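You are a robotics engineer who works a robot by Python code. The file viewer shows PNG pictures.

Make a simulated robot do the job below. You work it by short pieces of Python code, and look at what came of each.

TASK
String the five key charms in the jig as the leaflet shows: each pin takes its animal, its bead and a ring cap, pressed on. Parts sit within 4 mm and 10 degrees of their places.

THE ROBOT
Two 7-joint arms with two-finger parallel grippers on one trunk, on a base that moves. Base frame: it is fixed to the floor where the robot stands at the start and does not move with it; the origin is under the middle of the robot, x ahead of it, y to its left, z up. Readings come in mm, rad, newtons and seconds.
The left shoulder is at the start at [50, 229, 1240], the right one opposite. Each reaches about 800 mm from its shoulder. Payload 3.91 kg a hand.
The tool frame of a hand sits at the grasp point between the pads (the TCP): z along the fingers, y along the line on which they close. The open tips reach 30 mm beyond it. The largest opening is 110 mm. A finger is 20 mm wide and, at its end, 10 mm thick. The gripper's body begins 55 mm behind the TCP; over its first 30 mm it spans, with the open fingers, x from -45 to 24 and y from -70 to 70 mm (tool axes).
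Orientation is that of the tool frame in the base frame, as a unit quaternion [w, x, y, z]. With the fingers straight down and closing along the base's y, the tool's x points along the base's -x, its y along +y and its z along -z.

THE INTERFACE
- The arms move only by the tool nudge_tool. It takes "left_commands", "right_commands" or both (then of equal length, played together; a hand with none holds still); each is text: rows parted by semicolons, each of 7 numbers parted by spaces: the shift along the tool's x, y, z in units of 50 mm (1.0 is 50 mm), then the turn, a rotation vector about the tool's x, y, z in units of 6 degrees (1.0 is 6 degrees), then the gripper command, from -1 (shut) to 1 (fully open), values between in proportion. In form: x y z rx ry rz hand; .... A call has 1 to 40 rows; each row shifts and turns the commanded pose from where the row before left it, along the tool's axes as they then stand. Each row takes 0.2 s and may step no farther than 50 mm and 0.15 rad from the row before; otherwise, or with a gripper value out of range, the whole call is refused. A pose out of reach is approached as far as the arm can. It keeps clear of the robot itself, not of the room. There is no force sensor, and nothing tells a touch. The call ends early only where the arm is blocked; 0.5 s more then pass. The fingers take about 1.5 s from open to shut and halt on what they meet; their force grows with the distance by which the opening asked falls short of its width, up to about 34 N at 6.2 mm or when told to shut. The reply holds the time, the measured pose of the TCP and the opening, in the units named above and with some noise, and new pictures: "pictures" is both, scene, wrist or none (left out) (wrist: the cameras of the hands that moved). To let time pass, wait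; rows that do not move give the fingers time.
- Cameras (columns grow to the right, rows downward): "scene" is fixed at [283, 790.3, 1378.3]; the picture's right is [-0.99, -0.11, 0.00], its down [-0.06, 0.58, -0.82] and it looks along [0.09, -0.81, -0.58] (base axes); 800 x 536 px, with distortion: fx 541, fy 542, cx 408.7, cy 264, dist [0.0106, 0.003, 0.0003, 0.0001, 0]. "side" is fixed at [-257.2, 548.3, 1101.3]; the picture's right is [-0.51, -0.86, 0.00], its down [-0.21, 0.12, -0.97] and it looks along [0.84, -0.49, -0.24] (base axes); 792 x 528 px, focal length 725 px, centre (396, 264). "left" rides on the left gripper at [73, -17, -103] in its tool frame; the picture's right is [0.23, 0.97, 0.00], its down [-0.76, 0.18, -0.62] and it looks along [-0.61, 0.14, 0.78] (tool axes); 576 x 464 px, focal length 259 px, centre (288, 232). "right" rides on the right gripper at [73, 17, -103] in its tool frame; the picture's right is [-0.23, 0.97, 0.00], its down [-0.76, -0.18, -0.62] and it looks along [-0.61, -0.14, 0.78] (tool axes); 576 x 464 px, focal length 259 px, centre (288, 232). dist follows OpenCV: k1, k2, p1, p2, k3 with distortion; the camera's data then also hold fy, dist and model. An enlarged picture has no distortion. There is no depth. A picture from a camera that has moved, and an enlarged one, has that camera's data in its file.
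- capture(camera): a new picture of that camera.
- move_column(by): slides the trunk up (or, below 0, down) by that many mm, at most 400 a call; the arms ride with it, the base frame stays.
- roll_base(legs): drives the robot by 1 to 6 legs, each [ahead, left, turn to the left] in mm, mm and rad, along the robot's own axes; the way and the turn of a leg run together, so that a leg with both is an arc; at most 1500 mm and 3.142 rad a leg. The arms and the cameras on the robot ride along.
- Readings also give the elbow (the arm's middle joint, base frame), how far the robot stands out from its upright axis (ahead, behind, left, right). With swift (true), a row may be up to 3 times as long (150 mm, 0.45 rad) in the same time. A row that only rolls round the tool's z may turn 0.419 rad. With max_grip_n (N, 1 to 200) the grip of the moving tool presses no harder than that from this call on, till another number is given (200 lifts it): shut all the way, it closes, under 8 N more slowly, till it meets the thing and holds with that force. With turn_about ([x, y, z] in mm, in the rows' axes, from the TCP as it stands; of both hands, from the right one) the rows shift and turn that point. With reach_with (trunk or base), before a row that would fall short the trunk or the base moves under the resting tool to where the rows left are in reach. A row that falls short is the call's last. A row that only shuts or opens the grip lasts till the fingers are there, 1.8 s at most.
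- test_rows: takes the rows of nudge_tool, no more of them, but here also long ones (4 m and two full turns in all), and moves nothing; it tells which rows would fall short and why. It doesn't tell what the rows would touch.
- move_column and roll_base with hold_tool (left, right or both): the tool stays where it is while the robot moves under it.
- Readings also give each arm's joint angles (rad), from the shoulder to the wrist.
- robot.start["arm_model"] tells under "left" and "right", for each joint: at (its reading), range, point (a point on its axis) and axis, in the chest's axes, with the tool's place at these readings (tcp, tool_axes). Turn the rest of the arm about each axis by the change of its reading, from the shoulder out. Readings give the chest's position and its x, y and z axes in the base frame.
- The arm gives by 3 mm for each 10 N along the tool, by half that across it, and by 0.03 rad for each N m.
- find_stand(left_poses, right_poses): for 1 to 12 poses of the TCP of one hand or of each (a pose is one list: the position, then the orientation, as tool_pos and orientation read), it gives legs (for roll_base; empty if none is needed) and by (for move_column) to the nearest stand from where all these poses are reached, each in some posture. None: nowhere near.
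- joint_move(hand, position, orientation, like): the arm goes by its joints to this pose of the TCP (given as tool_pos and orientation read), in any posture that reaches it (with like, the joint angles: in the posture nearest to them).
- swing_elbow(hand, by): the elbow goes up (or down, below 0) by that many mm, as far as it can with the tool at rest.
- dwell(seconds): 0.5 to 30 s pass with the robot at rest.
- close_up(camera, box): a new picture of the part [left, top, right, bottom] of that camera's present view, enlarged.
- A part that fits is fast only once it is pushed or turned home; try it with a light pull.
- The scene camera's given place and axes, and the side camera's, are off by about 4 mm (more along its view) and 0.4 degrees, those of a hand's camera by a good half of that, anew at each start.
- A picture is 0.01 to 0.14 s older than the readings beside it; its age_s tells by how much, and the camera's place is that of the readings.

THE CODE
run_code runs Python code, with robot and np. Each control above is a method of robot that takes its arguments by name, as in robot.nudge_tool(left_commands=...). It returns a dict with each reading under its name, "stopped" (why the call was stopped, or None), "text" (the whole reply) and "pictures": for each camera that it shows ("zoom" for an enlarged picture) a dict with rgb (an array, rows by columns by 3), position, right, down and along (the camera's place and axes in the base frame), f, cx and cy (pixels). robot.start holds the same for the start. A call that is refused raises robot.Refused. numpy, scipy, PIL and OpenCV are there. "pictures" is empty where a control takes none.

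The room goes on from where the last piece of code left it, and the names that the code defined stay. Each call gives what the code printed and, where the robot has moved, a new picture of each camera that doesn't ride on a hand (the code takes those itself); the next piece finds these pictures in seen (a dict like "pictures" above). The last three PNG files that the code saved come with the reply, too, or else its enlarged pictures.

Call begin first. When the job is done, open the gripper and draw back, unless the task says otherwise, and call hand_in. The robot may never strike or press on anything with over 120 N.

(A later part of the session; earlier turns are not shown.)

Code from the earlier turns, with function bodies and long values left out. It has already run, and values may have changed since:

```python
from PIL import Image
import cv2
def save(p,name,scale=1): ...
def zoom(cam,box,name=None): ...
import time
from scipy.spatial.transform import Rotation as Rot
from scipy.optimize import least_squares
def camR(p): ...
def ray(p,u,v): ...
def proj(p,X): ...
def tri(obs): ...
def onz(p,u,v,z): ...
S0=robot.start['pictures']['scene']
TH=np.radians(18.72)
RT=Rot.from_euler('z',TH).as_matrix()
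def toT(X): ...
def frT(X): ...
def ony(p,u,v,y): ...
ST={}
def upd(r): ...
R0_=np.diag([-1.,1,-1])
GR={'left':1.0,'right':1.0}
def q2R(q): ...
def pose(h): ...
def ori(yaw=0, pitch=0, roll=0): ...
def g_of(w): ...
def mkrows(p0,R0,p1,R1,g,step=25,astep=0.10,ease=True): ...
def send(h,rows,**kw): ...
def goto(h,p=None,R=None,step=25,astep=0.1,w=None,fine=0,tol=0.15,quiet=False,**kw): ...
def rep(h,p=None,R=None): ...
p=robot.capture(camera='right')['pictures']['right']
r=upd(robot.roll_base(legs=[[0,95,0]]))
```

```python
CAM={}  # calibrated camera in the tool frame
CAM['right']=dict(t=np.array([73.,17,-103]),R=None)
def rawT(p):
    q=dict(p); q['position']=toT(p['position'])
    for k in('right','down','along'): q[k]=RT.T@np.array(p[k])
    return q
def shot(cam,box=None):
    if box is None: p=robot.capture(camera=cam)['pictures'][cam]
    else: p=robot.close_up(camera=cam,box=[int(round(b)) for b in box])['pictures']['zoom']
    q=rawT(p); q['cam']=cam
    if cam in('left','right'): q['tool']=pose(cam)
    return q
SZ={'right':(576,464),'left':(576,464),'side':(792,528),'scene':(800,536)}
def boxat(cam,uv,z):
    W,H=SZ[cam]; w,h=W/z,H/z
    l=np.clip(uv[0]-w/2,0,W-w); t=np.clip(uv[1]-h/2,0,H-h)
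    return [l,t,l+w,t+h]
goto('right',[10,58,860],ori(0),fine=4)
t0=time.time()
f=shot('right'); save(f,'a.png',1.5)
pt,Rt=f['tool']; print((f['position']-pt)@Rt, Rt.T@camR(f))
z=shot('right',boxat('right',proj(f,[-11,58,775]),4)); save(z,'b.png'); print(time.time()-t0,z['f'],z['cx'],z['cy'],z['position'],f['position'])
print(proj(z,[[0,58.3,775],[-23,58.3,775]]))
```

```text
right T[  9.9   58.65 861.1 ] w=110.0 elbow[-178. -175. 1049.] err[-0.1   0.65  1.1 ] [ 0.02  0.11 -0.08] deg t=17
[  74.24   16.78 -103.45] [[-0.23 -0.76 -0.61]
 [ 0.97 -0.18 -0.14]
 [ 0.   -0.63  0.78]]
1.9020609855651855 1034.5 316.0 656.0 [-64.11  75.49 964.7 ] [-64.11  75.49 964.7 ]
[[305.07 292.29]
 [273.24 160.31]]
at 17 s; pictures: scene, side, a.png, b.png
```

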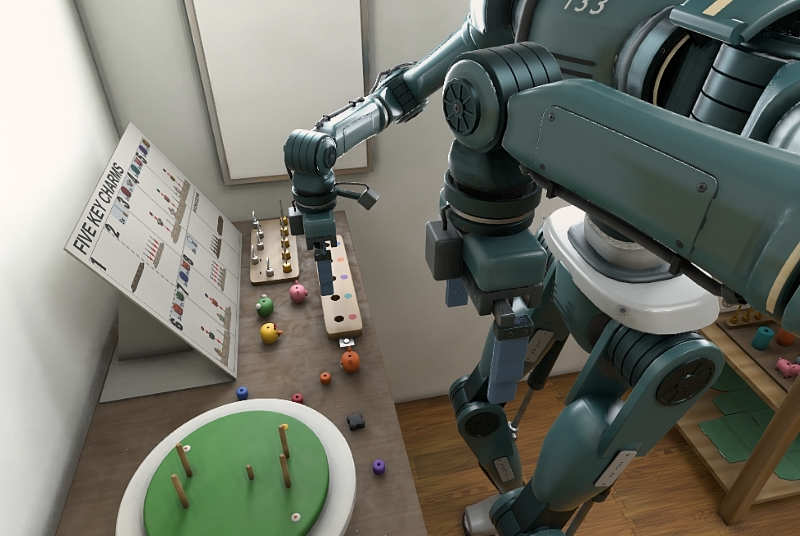

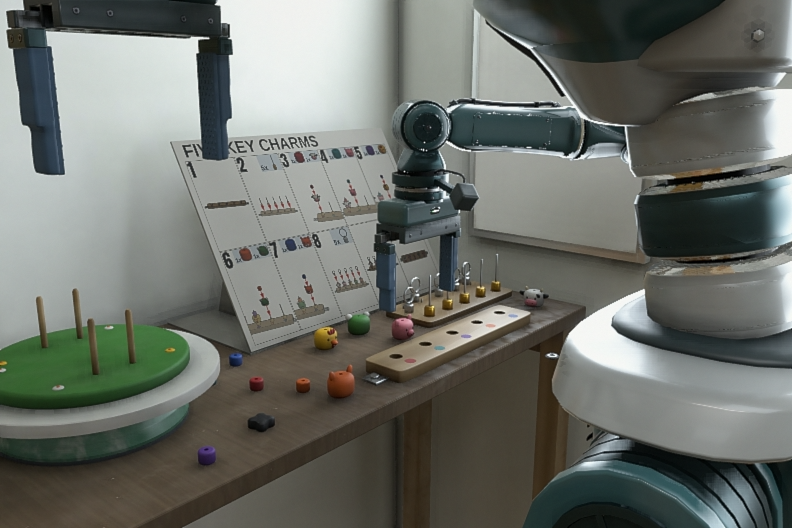

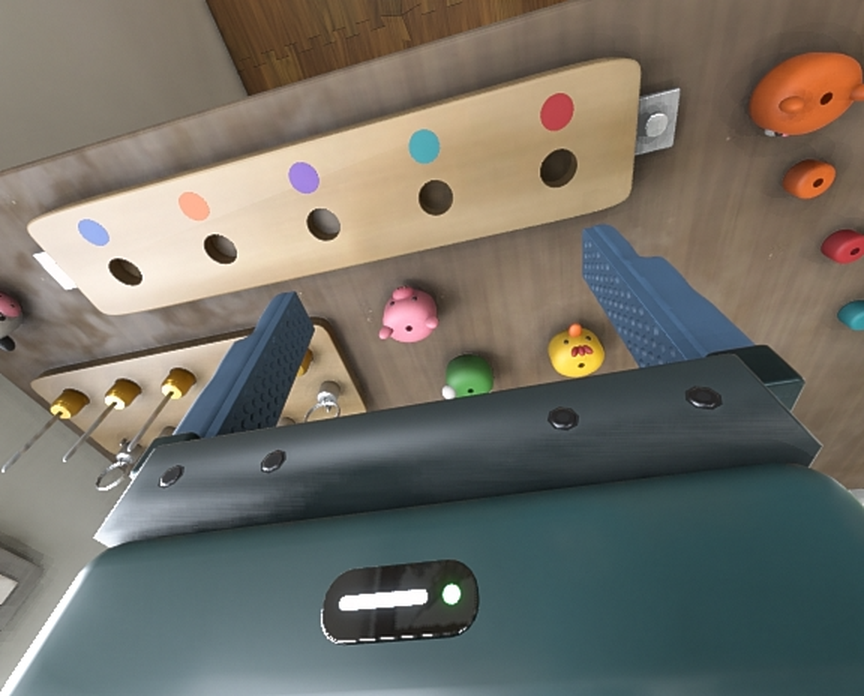

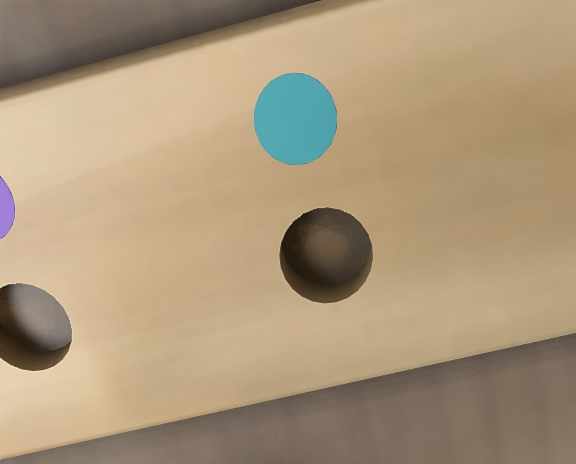

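```python
from scipy import ndimage as ndi
def blob_teal(z):
    a=z['rgb'].astype(float); m=np.clip(((a[...,2]-a[...,0])+20)/80,0,1)*((a[...,1]-a[...,0])>0)
    lab,n=ndi.label(m>0.5); i=np.argmax(ndi.sum(m>0.5,lab,range(1,n+1)))+1
    yy,xx=np.nonzero(lab==i); return np.array([xx.mean(),yy.mean()])
box=boxat('right',proj(f,[-23,58,775]),6)
def probe(tag):
    z=shot('right',box); pt,Rt=z['tool']; uv=blob_teal(z)
    print(tag,'tcp',pt,'cam-tcp',(z['position']-pt)@Rt,'uv',uv,'dot',onz(z,*uv,775),'rot',np.degrees(Rot.from_matrix(Rt@ori(0).T).as_rotvec()),'chest',toT(ST['chest position']),'t',ST['time'])
probe('0')
for i in range(3): upd(robot.dwell(seconds=1)); probe('dwell')
for i in range(3): send('right',['0 0 0 0 0 0 1']); probe('zero')
for i in range(4): send('right',['0 0.01 0 0 0 0 1']); probe('y+.5')
for i in range(4): send('right',['0.01 0 0 0 0 0 1']); probe('x+.5')
for i in range(4): send('right',['0 0 0.01 0 0 0 1']); probe('z+.5')
```

```text
0 tcp [  9.9   58.65 861.1 ] cam-tcp [  74.24   16.78 -103.45] uv [322.71 166.94] dot [-28.36  63.46 775.  ] rot [ 0.02  0.11 -0.08] chest [-375.68  249.7  1238.6 ] t 17.1
dwell tcp [  9.93  58.74 861.1 ] cam-tcp [  74.24   16.78 -103.45] uv [321.32 166.22] dot [-28.38  63.49 775.  ] rot [ 0.02  0.11 -0.08] chest [-375.72  249.61 1238.6 ] t 18.1
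dwell tcp [  9.9   58.65 861.1 ] cam-tcp [  74.24   16.78 -103.45] uv [321.87 166.25] dot [-28.4   63.44 775.  ] rot [ 0.02  0.11 -0.08] chest [-375.72  249.61 1238.6 ] t 19.1
dwell tcp [  9.9   58.65 861.1 ] cam-tcp [  74.24   16.78 -103.45] uv [321.77 166.25] dot [-28.4   63.43 775.  ] rot [ 0.02  0.11 -0.08] chest [-375.72  249.61 1238.6 ] t 20.1
zero tcp [  9.9   58.65 861.1 ] cam-tcp [  74.24   16.78 -103.45] uv [321.77 166.29] dot [-28.4   63.43 775.  ] rot [ 0.02  0.11 -0.08] chest [-375.72  249.61 1238.6 ] t 20.4
zero tcp [  9.9   58.65 861.1 ] cam-tcp [  74.24   16.78 -103.45] uv [321.75 166.26] dot [-28.4   63.42 775.  ] rot [ 0.02  0.11 -0.08] chest [-375.72  249.61 1238.6 ] t 20.7
zero tcp [  9.99  58.61 861.1 ] cam-tcp [  74.33   16.81 -103.45] uv [321.73 166.2 ] dot [-28.41  63.42 775.  ] rot [ 0.02  0.11 -0.08] chest [-375.72  249.61 1238.6 ] t 21.0
y+.5 tcp [  9.93  58.74 861.1 ] cam-tcp [  74.27   16.68 -103.45] uv [321.67 166.28] dot [-28.4   63.42 775.  ] rot [ 0.02  0.11 -0.08] chest [-375.72  249.61 1238.6 ] t 21.3
y+.5 tcp [  9.51  58.14 860.6 ] cam-tcp [  75.15   16.87 -103.35] uv [313.23 167.5 ] dot [-30.18  62.4  775.  ] rot [ 0.02  0.11 -0.08] chest [-375.72  249.61 1238.6 ] t 22.1
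y+.5 tcp [  9.51  58.14 860.7 ] cam-tcp [  75.18   16.78 -103.35] uv [316.8  166.65] dot [-30.17  62.75 775.  ] rot [ 0.02  0.11 -0.08] chest [-375.72  249.61 1238.6 ] t 22.4
y+.5 tcp [  9.58  58.02 860.7 ] cam-tcp [  75.25   16.91 -103.35] uv [317.55 166.36] dot [-30.17  62.8  775.  ] rot [ 0.02  0.11 -0.08] chest [-375.72  249.61 1238.6 ] t 22.7
x+.5 tcp [  9.81  59.63 860.3 ] cam-tcp [  73.92   17.09 -103.45] uv [315.86 166.75] dot [-28.84  64.46 775.  ] rot [ 0.02  0.11 -0.08] chest [-375.72  249.61 1238.6 ] t 23.1
x+.5 tcp [  8.55  60.9  860.9 ] cam-tcp [  73.42   15.76 -103.35] uv [307.73 168.83] dot [-29.17  63.56 775.  ] rot [ 0.02  0.11 -0.08] chest [-375.72  249.61 1238.6 ] t 23.6
x+.5 tcp [  8.52  60.8  860.8 ] cam-tcp [  73.42   15.76 -103.35] uv [309.15 176.22] dot [-28.51  63.42 775.  ] rot [ 0.02  0.11 -0.08] chest [-375.72  249.61 1238.6 ] t 23.9
x+.5 tcp [  9.24  60.77 861.6 ] cam-tcp [  74.74   15.89 -103.15] uv [309.04 182.4 ] dot [-28.4   63.18 775.  ] rot [ 0.02  0.11 -0.08] chest [-375.72  249.61 1238.6 ] t 24.4
z+.5 tcp [  9.15  60.8  861.5 ] cam-tcp [  74.65   15.86 -103.15] uv [310.32 186.9 ] dot [-27.98  63.17 775.  ] rot [ 0.02  0.11 -0.08] chest [-375.72  249.61 1238.6 ] t 24.7
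z+.5 tcp [  9.14  59.54 858.7 ] cam-tcp [  75.57   16.59 -104.65] uv [311.1  186.23] dot [-29.22  62.62 775.  ] rot [ 0.02  0.11 -0.08] chest [-375.72  249.61 1238.6 ] t 25.1
z+.5 tcp [  8.8   60.39 857.3 ] cam-tcp [  73.76   17.57 -104.45] uv [304.62 188.98] dot [-27.83  63.7  775.  ] rot [ 0.02  0.11 -0.08] chest [-375.72  249.61 1238.6 ] t 25.5
z+.5 tcp [  8.8   60.08 858.3 ] cam-tcp [  74.65   16.18 -102.95] uv [307.46 189.68] dot [-28.89  62.42 775.  ] rot [ 0.02  0.11 -0.08] chest [-375.72  249.61 1238.6 ] t 25.9
at 26 s; pictures: scene, side, 083_zoom.png, 085_zoom.png, 087_zoom.png
```

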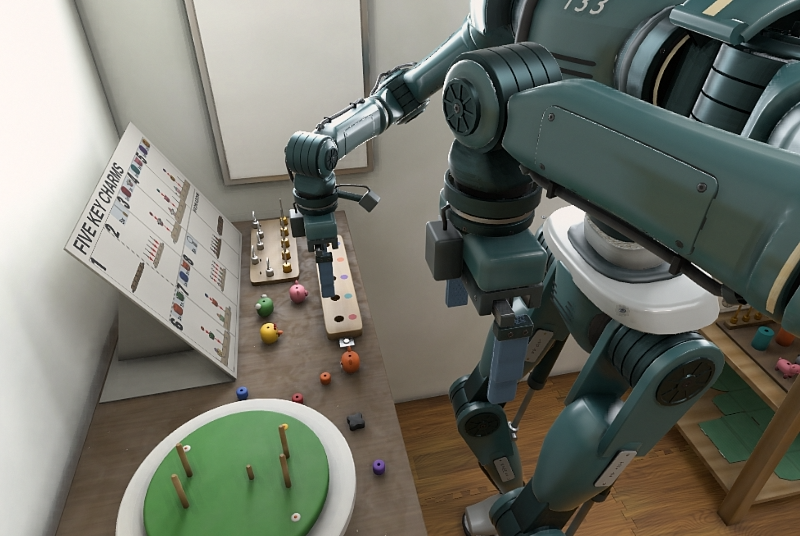

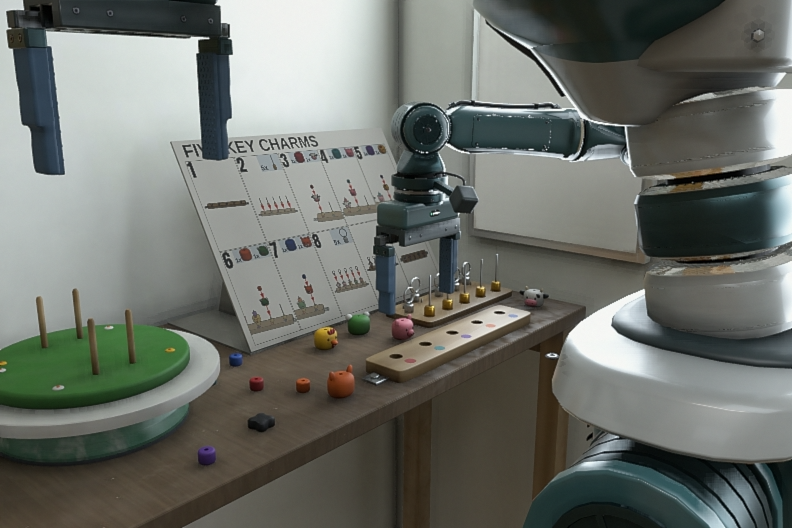

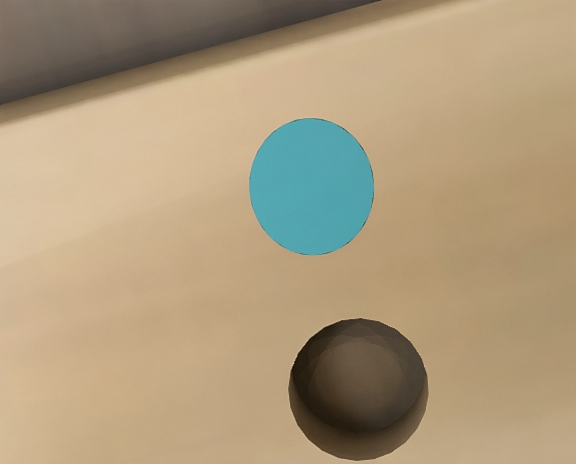

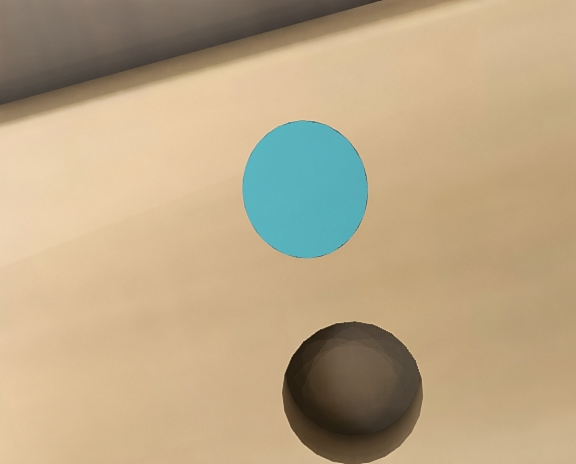

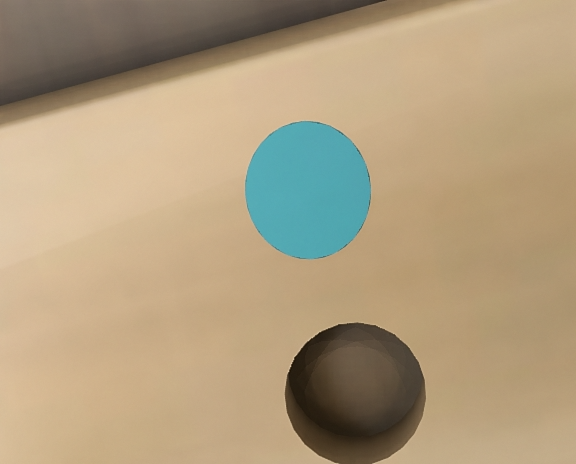

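```python
def samp(img,uv):
    uv=np.asarray(uv,np.float32)
    sh=uv.shape[:-1]; m=uv.reshape(sh[0],-1,2)-0.5
    o=cv2.remap(img,m[...,0],m[...,1],cv2.INTER_LINEAR,borderMode=cv2.BORDER_REPLICATE)
    return o.reshape(*sh,-1)
def inimg(p,uv,m=2):
    H,W=p['rgb'].shape[:2]; return (uv[...,0]>m)&(uv[...,0]<W-m)&(uv[...,1]>m)&(uv[...,1]<H-m)
def ortho(p,C,half=20,res=0.1):
    g=np.arange(-half,half+1e-6,res); 
    # picture-like from robot: up=+u, left=+v
    U,V=np.meshgrid(-g,-g,indexing='ij')
    X=np.stack([C[0]+U,C[1]+V,np.full_like(U,C[2])],-1)
    return samp(p['rgb'].astype(np.float32),proj(p,X)),X
def fitcircle(p,C,r,search=5,band=0.9,fixr=False,ang=None):
    C=np.array(C,float); img=cv2.GaussianBlur(p['rgb'].astype(np.float32),(0,0),0.7)
    if search>0:
        res=0.2;o,X=ortho(p,C,r+search+1,res); o=cv2.GaussianBlur(o,(0,0),1.0)
        gx=cv2.Sobel(o,cv2.CV_32F,1,0);gy=cv2.Sobel(o,cv2.CV_32F,0,1)
        gm=np.sqrt(np.sqrt((gx**2+gy**2).sum(-1)))
        n=int(r/res)+4; yy,xx=np.mgrid[-n:n+1,-n:n+1]; k=np.exp(-((np.hypot(xx,yy)*res-r)/0.3)**2).astype(np.float32)
        s=cv2.matchTemplate(gm,k,cv2.TM_CCORR); i,j=np.unravel_index(s.argmax(),s.shape); C=X[i+n,j+n].copy()
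    th=np.linspace(0,2*np.pi,120,endpoint=False) if ang is None else np.radians(np.linspace(ang[0],ang[1],100))
    D=np.stack([np.cos(th),np.sin(th),0*th],-1); rr=r
    for it in range(2):
        t=np.linspace(-band,band,61)
        X=C+D[:,None]*(rr+t)[None,:,None]; uv=proj(p,X); pr=samp(img,uv)
        g=np.linalg.norm(np.gradient(ndi.gaussian_filter1d(pr,2,axis=1),axis=1),axis=-1)
        w=np.clip(g-0.6*g.max(1,keepdims=True),0,None); te=(w*t).sum(1)/(w.sum(1)+1e-9)
        ok=inimg(p,uv).all(1)&(g.max(1)>0.25*np.median(g.max(1)))
        if ok.sum()<20: return None
        E=(C+D*(rr+te)[:,None])[ok]
        fn=lambda x:np.hypot(E[:,0]-x[0],E[:,1]-x[1])-(r if fixr else x[2])
        s=least_squares(fn,[C[0],C[1],rr],loss='cauchy',f_scale=0.08); C[:2]=s.x[:2]; rr=r if fixr else s.x[2]
    e=fn(s.x); inl=np.abs(e)<0.2
    return dict(C=C,r=rr,q=inl.sum()/len(th),rms=float(np.sqrt(np.mean(e[inl]**2))) if inl.any() else 9,uv=proj(p,C),E=E)
upd(robot.dwell(seconds=0.5))
f=shot('right'); OFF=np.array([-5.5,5,0])
for k in range(5):
    v=(2-k)*58.3
    z=shot('right',boxat('right',proj(f,np.array([-11.5,v,775])+OFF),4))
    for u,r_ in((0,8.6),(-23,7.5)):
        c=fitcircle(z,np.array([u,v,775])+OFF,r_)
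        print(k,u,c and (c['C'],round(c['r'],2),round(c['q'],2),round(c['rms'],3)))
```

```text
0 0 (array([ -6.01, 120.1 , 775.  ]), np.float64(8.32), np.float64(1.0), 0.025)
0 -23 (array([-28.72, 120.09, 775.  ]), np.float64(6.91), np.float64(1.0), 0.016)
1 0 (array([ -5.98,  62.78, 775.  ]), np.float64(8.31), np.float64(1.0), 0.025)
1 -23 (array([-28.69,  62.75, 775.  ]), np.float64(6.89), np.float64(1.0), 0.015)
2 0 (array([ -5.96,   5.56, 775.  ]), np.float64(8.3), np.float64(1.0), 0.027)
2 -23 (array([-28.64,   5.49, 775.  ]), np.float64(6.92), np.float64(1.0), 0.021)
3 0 (array([ -5.94, -51.59, 775.  ]), np.float64(8.28), np.float64(1.0), 0.027)
3 -23 (array([-28.6 , -51.67, 775.  ]), np.float64(6.95), np.float64(1.0), 0.03)
4 0 (array([  -5.91, -108.67,  775.  ]), np.float64(8.26), np.float64(1.0), 0.033)
4 -23 (array([ -28.56, -108.76,  775.  ]), np.float64(6.94), np.float64(1.0), 0.03)
at 26 s; pictures: scene, side, 093_zoom.png, 094_zoom.png, 095_zoom.png
```

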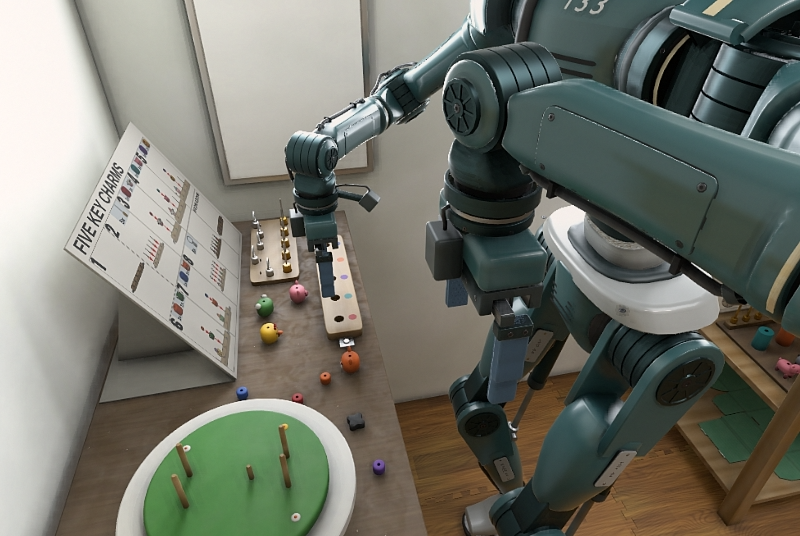

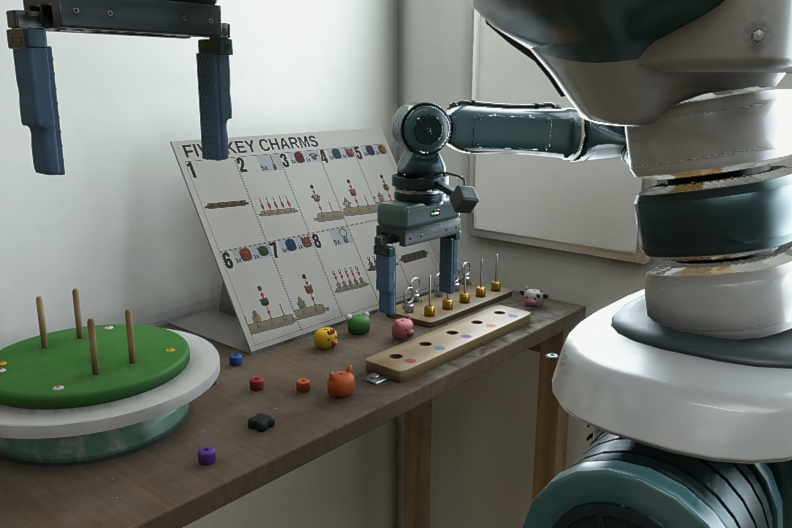

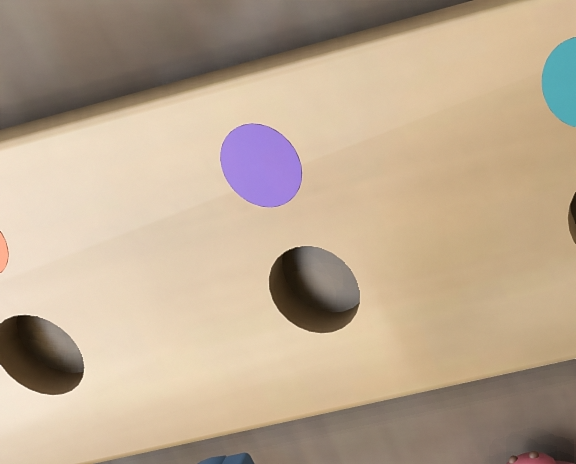

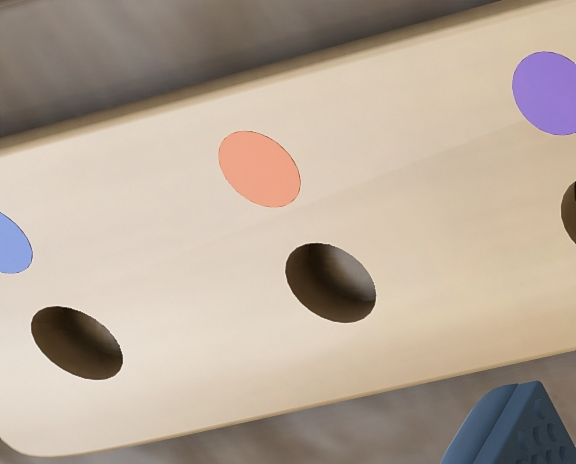

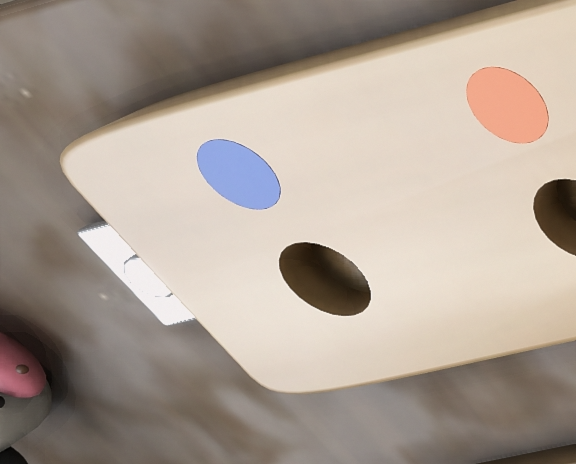

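```python
def tiny(): Image.new('RGB',(8,8)).save('t.png')
def visible(f,X,margin=14):
    uv=proj(f,X); x,y=uv
    if not(margin<x<576-margin and margin<y<464): return False
    if y>293-(x-100)*0.145-margin: return False
    return True
def feats(OFFS,z0=775,pitch=57.3,zoomf=4,ks=range(5),search=5):
    f=shot('right'); out=[]
    for k in ks:
        v=(2-k)*pitch; m=np.array([-11.4,v,z0])+OFFS
        if not visible(f,m): continue
        d=np.linalg.norm(m-f['position'])
        z=shot('right',boxat('right',proj(f,m),zoomf if d>170 else 3))
        for j,(u,r_) in enumerate(((0,8.3),(-22.7,6.93))):
            c=fitcircle(z,np.array([u,v,z0])+OFFS,r_,search=search)
            if c and c['q']>0.85 and abs(c['r']-r_)<0.4:
                out.append((k,j,(c['uv']-[z['cx'],z['cy']])/z['f'],c['r'],c['C']))
    return dict(cam=(f['position'],camR(f)),tool=f['tool'],obs=out,q=list(ST['right_joint angles']),chest=(ST['chest position'],ST['chest axes']))
CAL=[]
def calpose(p,y,pi,ro):
    r=goto('right',p,ori(y,pi,ro),quiet=True); upd(robot.dwell(seconds=0.7))
    d=feats(np.array([-6,5.5,0])); CAL.append(d)
    print(p,y,pi,ro,len(d['obs']),'elbow',toT(ST['right_elbow']).round(0),'q7',ST['right_joint angles'][6])
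    assert toT(ST['right_elbow'])[1]>-250 and not r['stopped']
for a in [([0,60,870],0,0,0),([-30,0,870],0,0,0),([30,0,900],0,0,0),([-40,-60,880],0,0,0),([0,-100,900],0,0,0),([0,0,960],0,0,0),([-30,60,900],0,15,0),([20,60,900],0,-20,0),([0,60,900],0,0,15),([0,60,900],0,0,-15),
          ([0,60,890],45,0,0),([0,40,890],90,0,0),([0,-20,900],90,-15,0),([0,40,900],135,0,0),([-20,40,900],180,0,0),([-20,80,890],180,-15,0)]:
    calpose(*a)
tiny()
```

```text
[0, 60, 870] 0 0 0 10 elbow [-184. -178. 1048.] q7 0.969
[-30, 0, 870] 0 0 0 9 elbow [-229. -227. 1082.] q7 0.915
[30, 0, 900] 0 0 0 9 elbow [-189. -209. 1077.] q7 0.822
[-40, -60, 880] 0 0 0 10 elbow [-255. -259. 1121.] q7 0.794
Traceback (most recent call last):
  File "code15", line 27, in <module>
    calpose(*a)
    ~~~~~~~^^^^
  File "code15", line 24, in calpose
    assert toT(ST['right_elbow'])[1]>-250 and not r['stopped']
           ^^^^^^^^^^^^^^^^^^^^^^^^^^^^^^^^^^^^^^^^^^^^^^^^^^^
AssertionError
at 33 s; pictures: scene, side, 126_zoom.png, 127_zoom.png, 128_zoom.png
```

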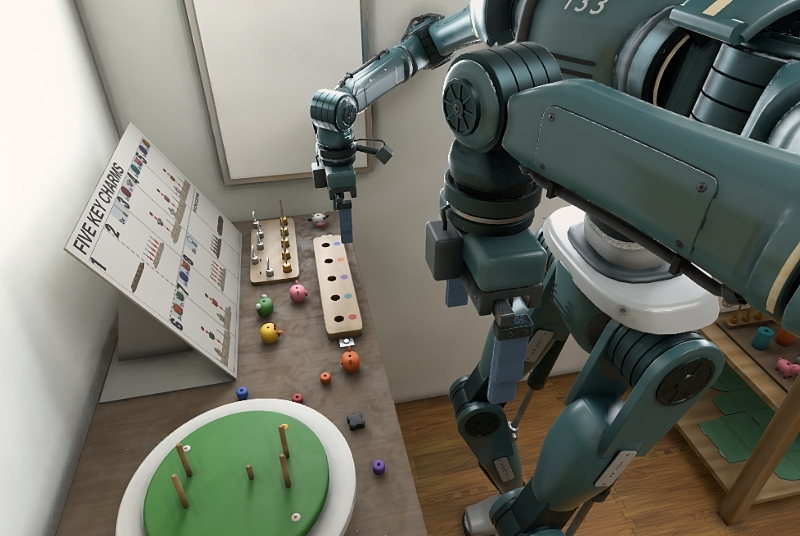

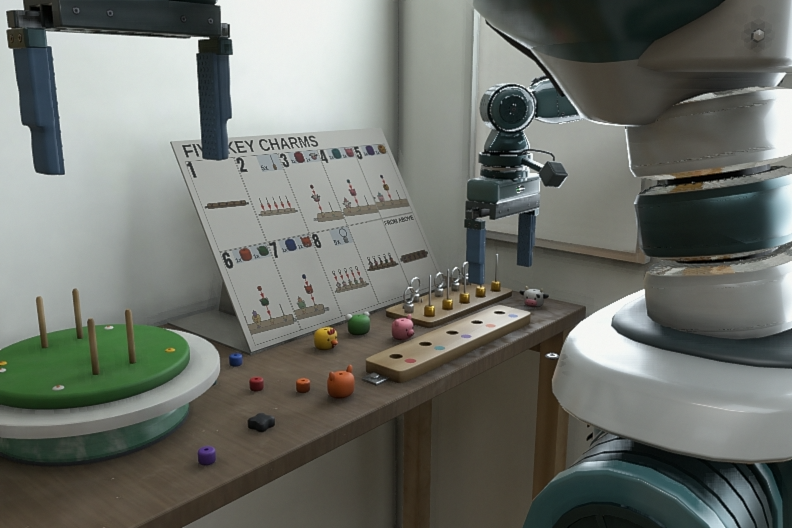

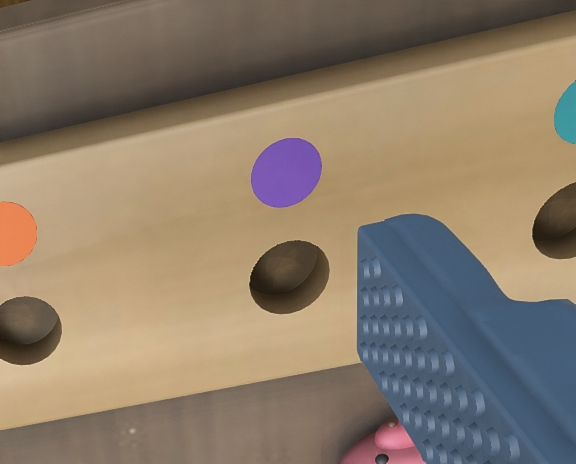

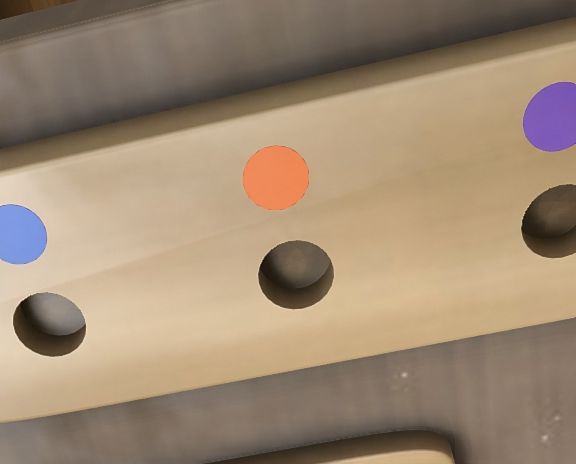

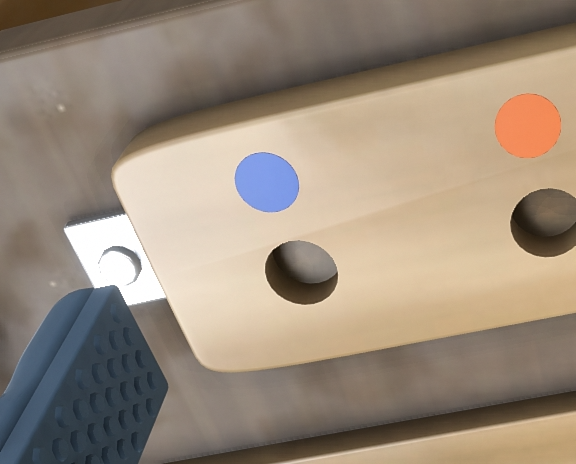

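```python
print(ST['stands out'],ST['robot x, y, heading']); rep('right',np.array([-40,-60,880]),ori(0))
r=upd(robot.swing_elbow(hand='right',by=-130)); print(r['text']); rep('right')
def onv(p,u,v,vv):
    o,d=ray(p,u,v); return o+d*(vv-o[1])/d[1]
ST0=rawT(S0)
for uv in [(495,20),(500,160),(370,170),(222,185),(790,130)]: print(uv,onv(ST0,*uv,-325))
tiny()
```

```text
[386.0, 295.0, 578.0, 579.0] [76.4, 123.7, 0.324]
right T[-38.28 -59.23 881.4 ] w=110.0 elbow[-255. -259. 1121.] err[1.72 0.77 1.4 ] [-0.45  0.07  0.17] deg t=33
time: 34.7
left_tool_pos: [254.7, 445.5, 1076.5]
left_orientation: [0.0, -0.163, 0.987, 0.0]
left_gripper_width: 110.0
left_joint angles: [1.724, 1.292, -1.602, 2.512, -1.452, 1.606, -1.918]
left_elbow: [53.3, 667.6, 1256.5]
right_tool_pos: [493.2, -60.3, 881.4]
right_orientation: [-0.001, -0.166, 0.986, -0.002]
right_gripper_width: 110.0
right_joint angles: [-0.003, 0.672, -0.145, 2.082, 0.7, -1.88, 0.431]
right_elbow: [275.4, -250.5, 997.1]
trunk travel left (down, up): [-459.0, 44.0]
robot x, y, heading: [76.4, 123.7, 0.324]
stands out: [383.0, 295.0, 579.0, 491.0]
chest position: [74.8, 123.9, 1238.6]
chest axes: [[0.947, 0.3211, 0.0], [-0.3211, 0.947, -0.0002], [-0.0001, 0.0002, 1.0]]
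right T[-38.6  -58.91 881.4 ] w=110.0 elbow[-306. -169.  997.] t=35
(495, 20) [-401.7  -325.   1139.04]
(500, 160) [-445.67 -325.    822.71]
(370, 170) [-126.9  -325.    829.52]
(222, 185) [ 203.41 -325.    827.6 ]
(790, 130) [-1263.32  -325.     826.3 ]
at 35 s; pictures: scene, side, t.png
```

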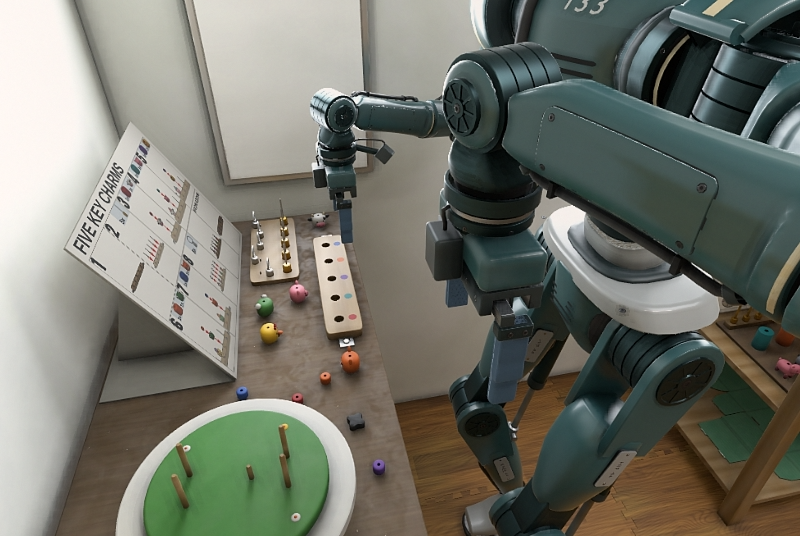

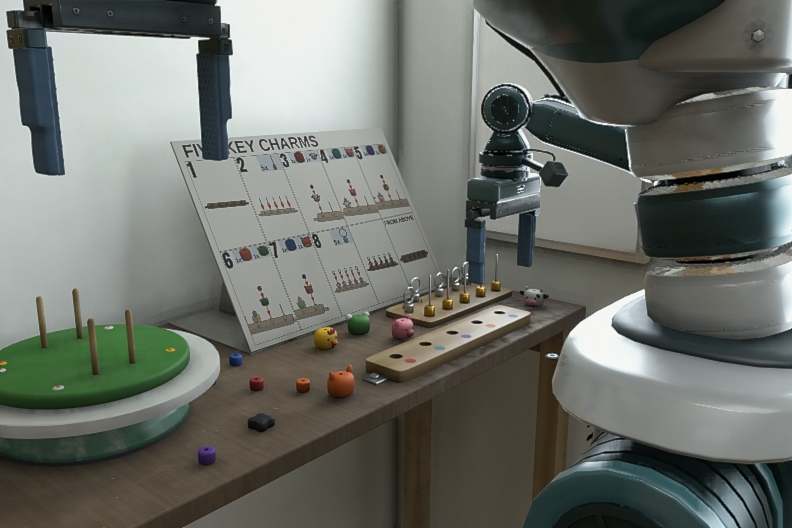

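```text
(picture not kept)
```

```python
def guard():
    e=toT(ST['right_elbow'])
    if e[1]<-212:
        upd(robot.swing_elbow(hand='right',by=-50)); e2=toT(ST['right_elbow']); print('  elbow',e.round(0),'->',e2.round(0))
        assert e2[1]>-235
def move(p=None,R=None,w=None,step=25,astep=0.1,seg=70,quiet=True,start=None):
    h='right'; p0,R0=pose(h) if start is None else start
    p=p0 if p is None else np.array(p,float); R=R0 if R is None else R
    if w is not None: GR[h]=g_of(w)
    rows=mkrows(p0,R0,p,R,GR[h],step,astep)
    d=np.linalg.norm(p-p0); n=int(max(1,np.ceil(d/seg))) if min(p[1],p0[1])<120 else 1
    for part in np.array_split(np.array(rows,object),min(n,len(rows))):
        r=send(h,list(part))
        if r['stopped'] or 'short' in r['text']: print(r['text']); raise RuntimeError('move ended early')
        guard()
    if not quiet: rep(h,p,R)
    return r
def calpose(p,y,pi,ro):
    move(p,ori(y,pi,ro)); upd(robot.dwell(seconds=0.7))
    d=feats(np.array([-6,5.5,0])); CAL.append(d)
    print(p,y,pi,ro,len(d['obs']),'elbow',toT(ST['right_elbow']).round(0),'q',ST['right_joint angles'][5:])
for a in [([0,-100,900],0,0,0),([10,0,940],0,0,0),([0,60,900],0,15,0),([20,60,900],0,-15,0),([0,60,900],0,0,15),([0,80,900],0,0,-15),
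          ([0,60,890],45,0,0),([0,40,890],90,0,0),([0,0,900],90,-10,0),([0,40,900],135,0,0),([0,40,900],180,0,0),([0,80,890],180,10,0)]:
    calpose(*a)
tiny()
```

```text
[0, -100, 900] 0 0 0 8 elbow [-274. -210. 1039.] q [-1.784, 0.435]
[10, 0, 940] 0 0 0 10 elbow [-206. -199. 1061.] q [-1.841, 0.82]
[0, 60, 900] 0 15 0 10 elbow [-150. -162. 1058.] q [-1.854, 0.929]
[20, 60, 900] 0 -15 0 9 elbow [-186. -198. 1069.] q [-1.531, 1.077]
[0, 60, 900] 0 0 15 10 elbow [-139. -157. 1068.] q [-1.899, 1.134]
[0, 80, 900] 0 0 -15 9 elbow [-186. -209. 1080.] q [-1.401, 0.958]
[0, 60, 890] 45 0 0 7 elbow [-161. -197. 1091.] q [-1.56, 0.278]
  elbow [-163. -213. 1111.] -> [-187. -193. 1059.]
[0, 40, 890] 90 0 0 6 elbow [-188. -192. 1061.] q [-1.677, -0.62]
  elbow [-225. -235. 1090.] -> [-241. -207. 1040.]
[0, 0, 900] 90 -10 0 8 elbow [-241. -207. 1040.] q [-1.649, -0.883]
[0, 40, 900] 135 0 0 8 elbow [-194. -184. 1047.] q [-1.761, -1.452]
[0, 40, 900] 180 0 0 10 elbow [-185. -197. 1065.] q [-1.681, -2.18]
[0, 80, 890] 180 10 0 9 elbow [-185. -177. 1046.] q [-1.625, -2.068]
at 65 s; pictures: scene, side, t.png
```

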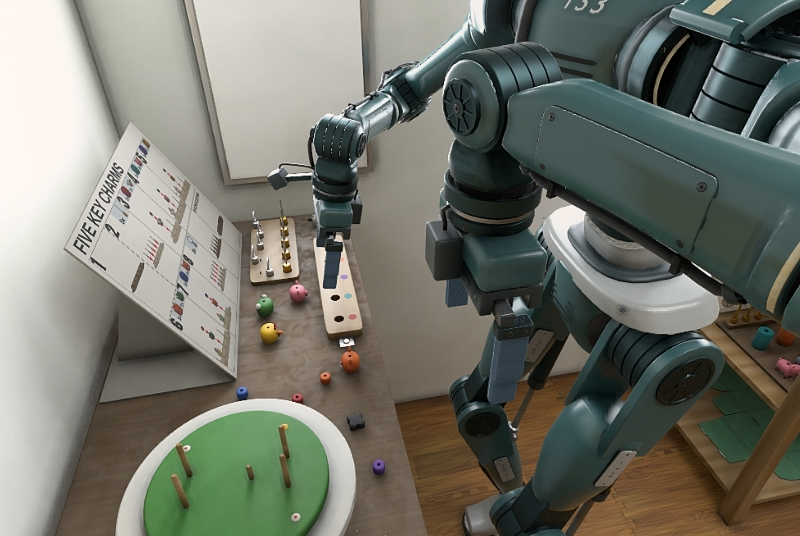

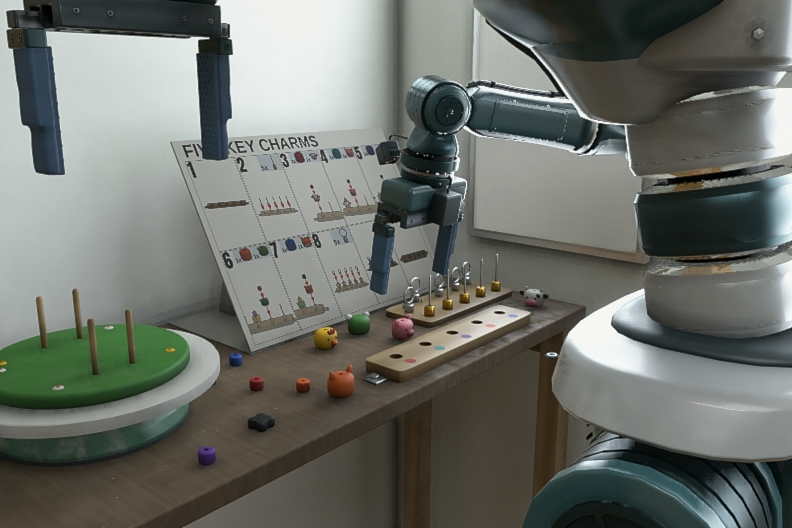

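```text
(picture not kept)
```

```python
tn=np.mean([(d['cam'][0]-d['tool'][0])@d['tool'][1] for d in CAL],0)
Rn=Rot.from_matrix([d['tool'][1].T@d['cam'][1] for d in CAL]).mean().as_matrix()
print(tn,np.std([(d['cam'][0]-d['tool'][0])@d['tool'][1] for d in CAL],0))
print(np.array2string(Rn,precision=4), np.degrees(np.std([Rot.from_matrix(Rn.T@d['tool'][1].T@d['cam'][1]).as_rotvec() for d in CAL],0)))
TN=np.array([73.,17,-103])
def jigpts(g):
    u0,v0,z0,yaw,pitch,du,dz=g; Rz=Rot.from_euler('z',yaw).as_matrix()
    return np.array([[np.array([u0,v0,z0])+Rz@np.array([du*j,(2-k)*pitch,dz*j]) for j in(0,1)] for k in range(5)])
def res(x,split=False):
    J=jigpts(x[:7]); t=TN+x[7:10]; Rc=Rn@Rot.from_rotvec(x[10:13]).as_matrix(); fs=1+x[13]
    r1=[];r2=[];r3=[];r4=[];r5=[]
    for i,d in enumerate(CAL):
        y=x[14+6*i:20+6*i]; p=d['tool'][0]+y[:3]; R=Rot.from_rotvec(y[3:]).as_matrix()@d['tool'][1]
        pc=p+R@t; RC=R@Rc
        for k,j,n,_,_ in d['obs']:
            c=(J[k,j]-pc)@RC; r1.append((c[:2]/c[2]*fs-n)*c[2])
        r2.append(y[:3]); r3.append(y[3:]); r4.append(p+R@TN-d['cam'][0]); r5.append(Rot.from_matrix(R@Rn@d['cam'][1].T).as_rotvec())
    if split: return [np.array(a) for a in(r1,r2,r3,r4,r5)]
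    return np.concatenate([np.ravel(r1)/0.03,np.ravel(r2)/0.6,np.ravel(r3)/0.002,np.ravel(r4)/0.6,np.ravel(r5)/0.002])
x0=np.r_[-6,5.5,775,0,57.3,-22.7,0,np.zeros(7+6*len(CAL))]
s=least_squares(res,x0,x_scale='jac',loss='soft_l1',f_scale=2)
cov=np.linalg.inv(s.jac.T@s.jac)
print(np.array2string(s.x[:14],precision=4)); print(np.array2string(np.sqrt(np.diag(cov))[:14],precision=4))
rr=res(s.x,True)
for a in rr: print(np.array2string(a.std(0),precision=4),np.array2string(a.mean(0),precision=4))
print(np.c_[rr[1],rr[3],np.degrees(rr[2]),np.degrees(rr[4])])
XC=s.x.copy()
```

```text
[  73.99   17.04 -103.04] [1.09 1.25 0.99]
[[-0.2273 -0.7614 -0.6072]
 [ 0.9738 -0.1779 -0.1414]
 [-0.0004 -0.6234  0.7819]] [0.07 0.09 0.08]
[ -5.7557   3.5788 776.2362  -0.001   58.0019 -22.9987   0.0552   0.9712  -0.8999  -3.0163  -0.0007  -0.004    0.       0.0003]
[0.1833 0.1712 1.0169 0.0021 0.1499 0.0598 0.0159 0.296  0.2191 1.006  0.0006 0.0014 0.0017 0.0007]
[0.006  0.0053] [0. 0.]
[0.4751 0.5341 0.6299] [-0.6997 -0.3648  0.0351]
[0.0012 0.0008 0.0011] [-0.0001 -0.0001  0.0001]
[0.5884 0.5131 0.662 ] [ 0.76    0.3746 -0.0126]
[0.0007 0.0006 0.0009] [ 0.0002 -0.0005  0.    ]
[[-0.92  0.5   1.07  0.89  1.19  0.19 -0.03 -0.02 -0.03  0.    0.03 -0.01]
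 [-0.29 -0.63 -0.09  1.75  0.67 -0.42  0.01 -0.11  0.03  0.   -0.01 -0.05]
 [-0.54  0.61 -0.05  0.01  1.    0.4  -0.15  0.02 -0.08  0.01 -0.03  0.07]
 [-0.99 -0.39 -0.69  0.47 -0.28  0.36  0.06  0.06  0.17  0.02 -0.08  0.  ]
 [-1.14 -1.34 -0.59  0.24  0.96 -1.11  0.03  0.02 -0.05 -0.01 -0.01 -0.  ]
 [-0.99 -0.06 -0.2   1.05 -0.18 -0.5  -0.05  0.01  0.09  0.04 -0.08 -0.07]
 [-1.71 -1.05  0.02  0.52  0.04 -1.2  -0.04 -0.03 -0.01  0.07 -0.04  0.09]
 [-0.67 -0.17  0.6   1.39  0.09 -0.58  0.04 -0.07 -0.06 -0.06 -0.02  0.04]
 [-0.44 -0.59 -0.85  0.24  0.45  1.53 -0.   -0.02  0.02 -0.02 -0.02  0.09]
 [-0.5  -1.03  1.09  1.21 -0.14  0.45  0.13 -0.02 -0.05  0.07 -0.08  0.01]
 [-0.29 -0.28 -0.31  0.48  0.6   0.75  0.01 -0.08 -0.01  0.02  0.03 -0.01]
 [-0.59  0.01 -0.77  0.42  0.16  0.04  0.02  0.02 -0.02 -0.07 -0.02  0.02]
 [-0.61  0.18  0.46  2.09 -0.21  0.07 -0.08  0.07 -0.03  0.02 -0.03 -0.08]
 [-1.12 -0.87  0.53  0.78  0.66 -0.25 -0.05  0.    0.    0.   -0.01 -0.01]
 [ 0.51 -0.54  0.82 -0.06 -0.22  0.27 -0.05  0.01  0.02  0.02 -0.05 -0.06]
 [-0.92 -0.19 -0.48  0.67  1.19 -0.2   0.09  0.03  0.11  0.07 -0.04 -0.01]]
at 65 s; pictures: none, as the robot has not moved
```

```python
def res2(x,split=False):
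    g=np.r_[x[:4],58.,-23.,0.05]; J=jigpts(g); b=x[4:7]; t=TN+x[7:10]; Rc=Rn@Rot.from_rotvec(x[10:13]).as_matrix()
    r1=[];r2=[];r3=[];r4=[];r5=[]
    for i,d in enumerate(CAL):
        y=x[14+6*i:20+6*i]; p=d['tool'][0]+y[:3]; R=Rot.from_rotvec(y[3:]).as_matrix()@d['tool'][1]
        pc=p+R@t; RC=R@Rc
        for k,j,n,_,_ in d['obs']:
            c=(J[k,j]-pc)@RC; r1.append((c[:2]/c[2]*(1+x[13])-n)*c[2])
        r2.append(y[:3]); r3.append(y[3:]); r4.append(p+R@TN-d['cam'][0]-b); r5.append(Rot.from_matrix(R@Rn@d['cam'][1].T).as_rotvec())
    if split: return [np.array(a) for a in(r1,r2,r3,r4,r5)]
    return np.concatenate([np.ravel(r1)/0.01,np.ravel(r2)/0.6,np.ravel(r3)/0.0011,np.ravel(r4)/0.6,np.ravel(r5)/0.0008,x[7:10]/2.0,[x[13]/0.001]])
x0=XC.copy(); x0[4:7]=0
s=least_squares(res2,x0,x_scale='jac',loss='soft_l1',f_scale=2)
cov=np.linalg.inv(s.jac.T@s.jac)
print(np.array2string(s.x[:14],precision=4)); print(np.array2string(np.sqrt(np.diag(cov))[:14],precision=4))
X2=s.x.copy()
TC=TN+X2[7:10]; RC_=Rn@Rot.from_rotvec(X2[10:13]).as_matrix(); BIAS=X2[4:7].copy()
O=frT([X2[0],X2[1],0]); TH=TH+X2[3]; RT=Rot.from_euler('z',TH).as_matrix(); ZJ=float(round(X2[2],1))
print(O,np.degrees(TH),ZJ,TC)
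print('hole r',np.mean([o[3] for d in CAL for o in d['obs'] if o[1]==0]),'dot r',np.mean([o[3] for d in CAL for o in d['obs'] if o[1]==1]))
JP=np.array([[[-23.*j,(2-k)*58.,ZJ+0.05*j] for j in(0,1)] for k in range(5)])
move([60,-20,950],ori(90)); move([20,60,960],ori(0),quiet=False)
tiny()
```

```text
[ -5.0114   3.9279 775.5489  -0.0012   1.4577   0.7527  -0.0135   1.025   -0.9461  -2.3086  -0.0012  -0.0039   0.0002   0.0004]
[0.1888 0.1817 0.8092 0.0013 0.235  0.2395 0.2455 0.1493 0.1708 0.7979 0.0002 0.0008 0.001  0.0002]
[504.84   9.99   0.  ] 18.653249846729626 775.5 [  74.02   16.05 -105.31]
hole r 8.337901812999096 dot r 6.947817198139134
right T[ 19.17  61.93 959.2 ] w=110.0 elbow[-138. -186. 1088.] err[-0.83  1.93 -0.8 ] [-0.19  0.26 -0.35] deg t=73
at 73 s; pictures: scene, side, t.png
```

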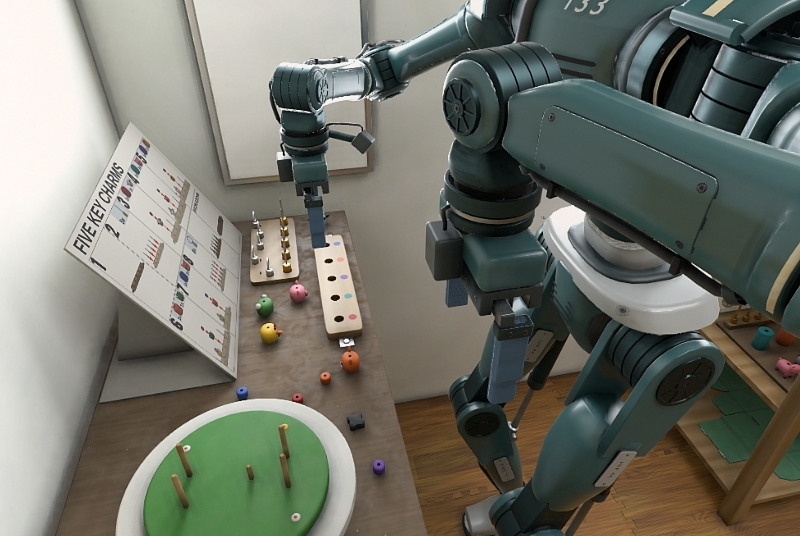

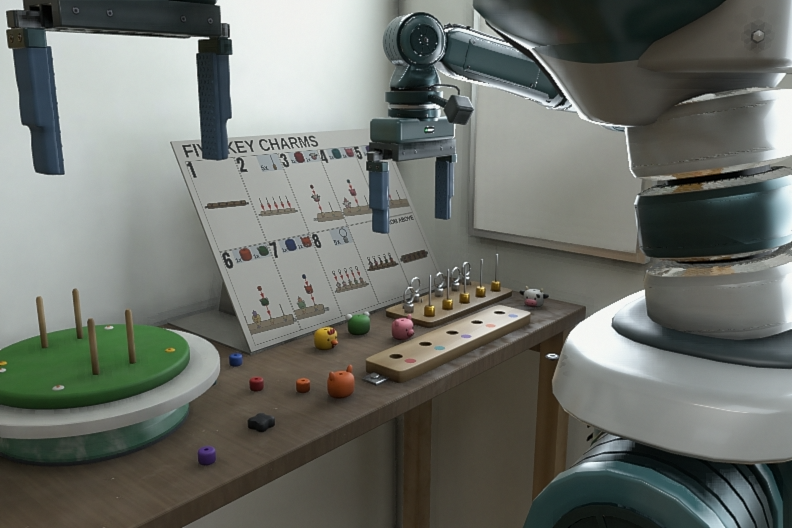

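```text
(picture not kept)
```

```python
FIX={'side':(np.zeros(3),np.eye(3)),'scene':(np.zeros(3),np.eye(3))}
HP={'t':None}
def setcam(q,pos,R):
    q['position']=pos; q['right'],q['down'],q['along']=R[:,0],R[:,1],R[:,2]; return q
def readpose(q):
    pt,Rt=pose('right'); Rcam=camR(q)@Rn.T
    R=Rot.from_matrix([Rt,Rcam]).mean([1,2]).as_matrix()
    return (pt+(q['position']+BIAS-R@TN))/2,R
def shot(cam,box=None):
    if box is None: p=robot.capture(camera=cam)['pictures'][cam]
    else: p=robot.close_up(camera=cam,box=[int(round(b)) for b in box])['pictures']['zoom']
    q=rawT(p); q['cam']=cam
    if cam=='right':
        if HP['t']!=ST['time']:
            HP['p'],HP['R']=readpose(q); HP['t']=ST['time']; HP['vis']=False
        q['f']=q['f']*(1+X2[13]); q['tool']=(HP['p'].copy(),HP['R'].copy())
        setcam(q,HP['p']+HP['R']@TC,HP['R']@RC_)
    elif cam in FIX:
        q['raw']=(q['position'].copy(),camR(q))
        setcam(q,q['position']+FIX[cam][0],FIX[cam][1]@camR(q))
    return q
def recam(q):
    q['tool']=(HP['p'].copy(),HP['R'].copy()); return setcam(q,HP['p']+HP['R']@TC,HP['R']@RC_)
def fullcam(cam):
    if cam=='right':
        if HP['t']!=ST['time']: shot('right')
        return setcam(dict(f=258.6,cx=288.,cy=232.),HP['p']+HP['R']@TC,HP['R']@RC_)
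    q=rawT(robot.start['pictures'][cam]); return setcam(q,q['position']+FIX[cam][0],FIX[cam][1]@camR(q))
def look(cam,X,z,name=None):
    q=shot(cam,boxat(cam,proj(fullcam(cam),X),z))
    if name: save(q,name)
    return q
HOLES=[1,1,1,1,1]
def vpose(n=3,verbose=False):
    f=fullcam('right'); p0,R0=HP['p'].copy(),HP['R'].copy(); obs=[]
    ks=[k for k in range(5) if visible(f,JP[k,1],10)]
    if len(ks)>n: ks=[ks[i] for i in np.round(np.linspace(0,len(ks)-1,n)).astype(int)]
    for k in ks:
        m=JP[k].mean(0) if HOLES[k] else JP[k,1]; d=np.linalg.norm(m-f['position'])
        z=look('right',m,4 if d>170 else 3)
        for j,r_ in enumerate((8.35,6.95)):
            if j==0 and not HOLES[k]: continue
            c=fitcircle(z,JP[k,j],r_,search=2.5)
            if c and c['q']>0.8 and abs(c['r']-r_)<0.2: obs.append((JP[k,j],(c['uv']-[z['cx'],z['cy']])/z['f']))
    if not obs: print('vpose: no features'); return p0,R0
    def rs(y):
        p=p0+y[:3];R=Rot.from_rotvec(y[3:]).as_matrix()@R0; pc=p+R@TC; RC=R@RC_
        c=np.array([(X-pc)@RC for X,_ in obs]); nn=np.array([n_ for _,n_ in obs])
        return np.r_[((c[:,:2]/c[:,2:]-nn)*c[:,2:]).ravel()/0.015,y[:3]/0.5,y[3:]/0.0007]
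    s=least_squares(rs,np.zeros(6),x_scale=[1,1,1,.002,.002,.002],loss='soft_l1',f_scale=3)
    HP['p']=p0+s.x[:3];HP['R']=Rot.from_rotvec(s.x[3:]).as_matrix()@R0;HP['vis']=len(obs)
    if verbose: print('vpose n',len(obs),'p',HP['p'],'d',s.x[:3],'rms',np.sqrt(np.mean((s.fun[:-6]*0.015)**2)).round(3))
    return HP['p'].copy(),HP['R'].copy()
def settle(s=0.5): upd(robot.dwell(seconds=s))
move([125,-130,900],ori(0)); settle(); vpose(verbose=True)
A1=look('right',[105,-140,790],2,'a.png'); A1b=look('right',[105,-85,790],4,'b.png');A1c=look('right',[105,-190,790],4,'c.png'); rep('right')
```

```text
elbow [-169. -219. 1111.] -> [-179. -190. 1061.]
vpose: no features
right T[ 124.98 -129.26  900.1 ] w=110.0 elbow[-166. -197. 1075.] t=78
at 78 s; pictures: scene, side, a.png, b.png, c.png
```

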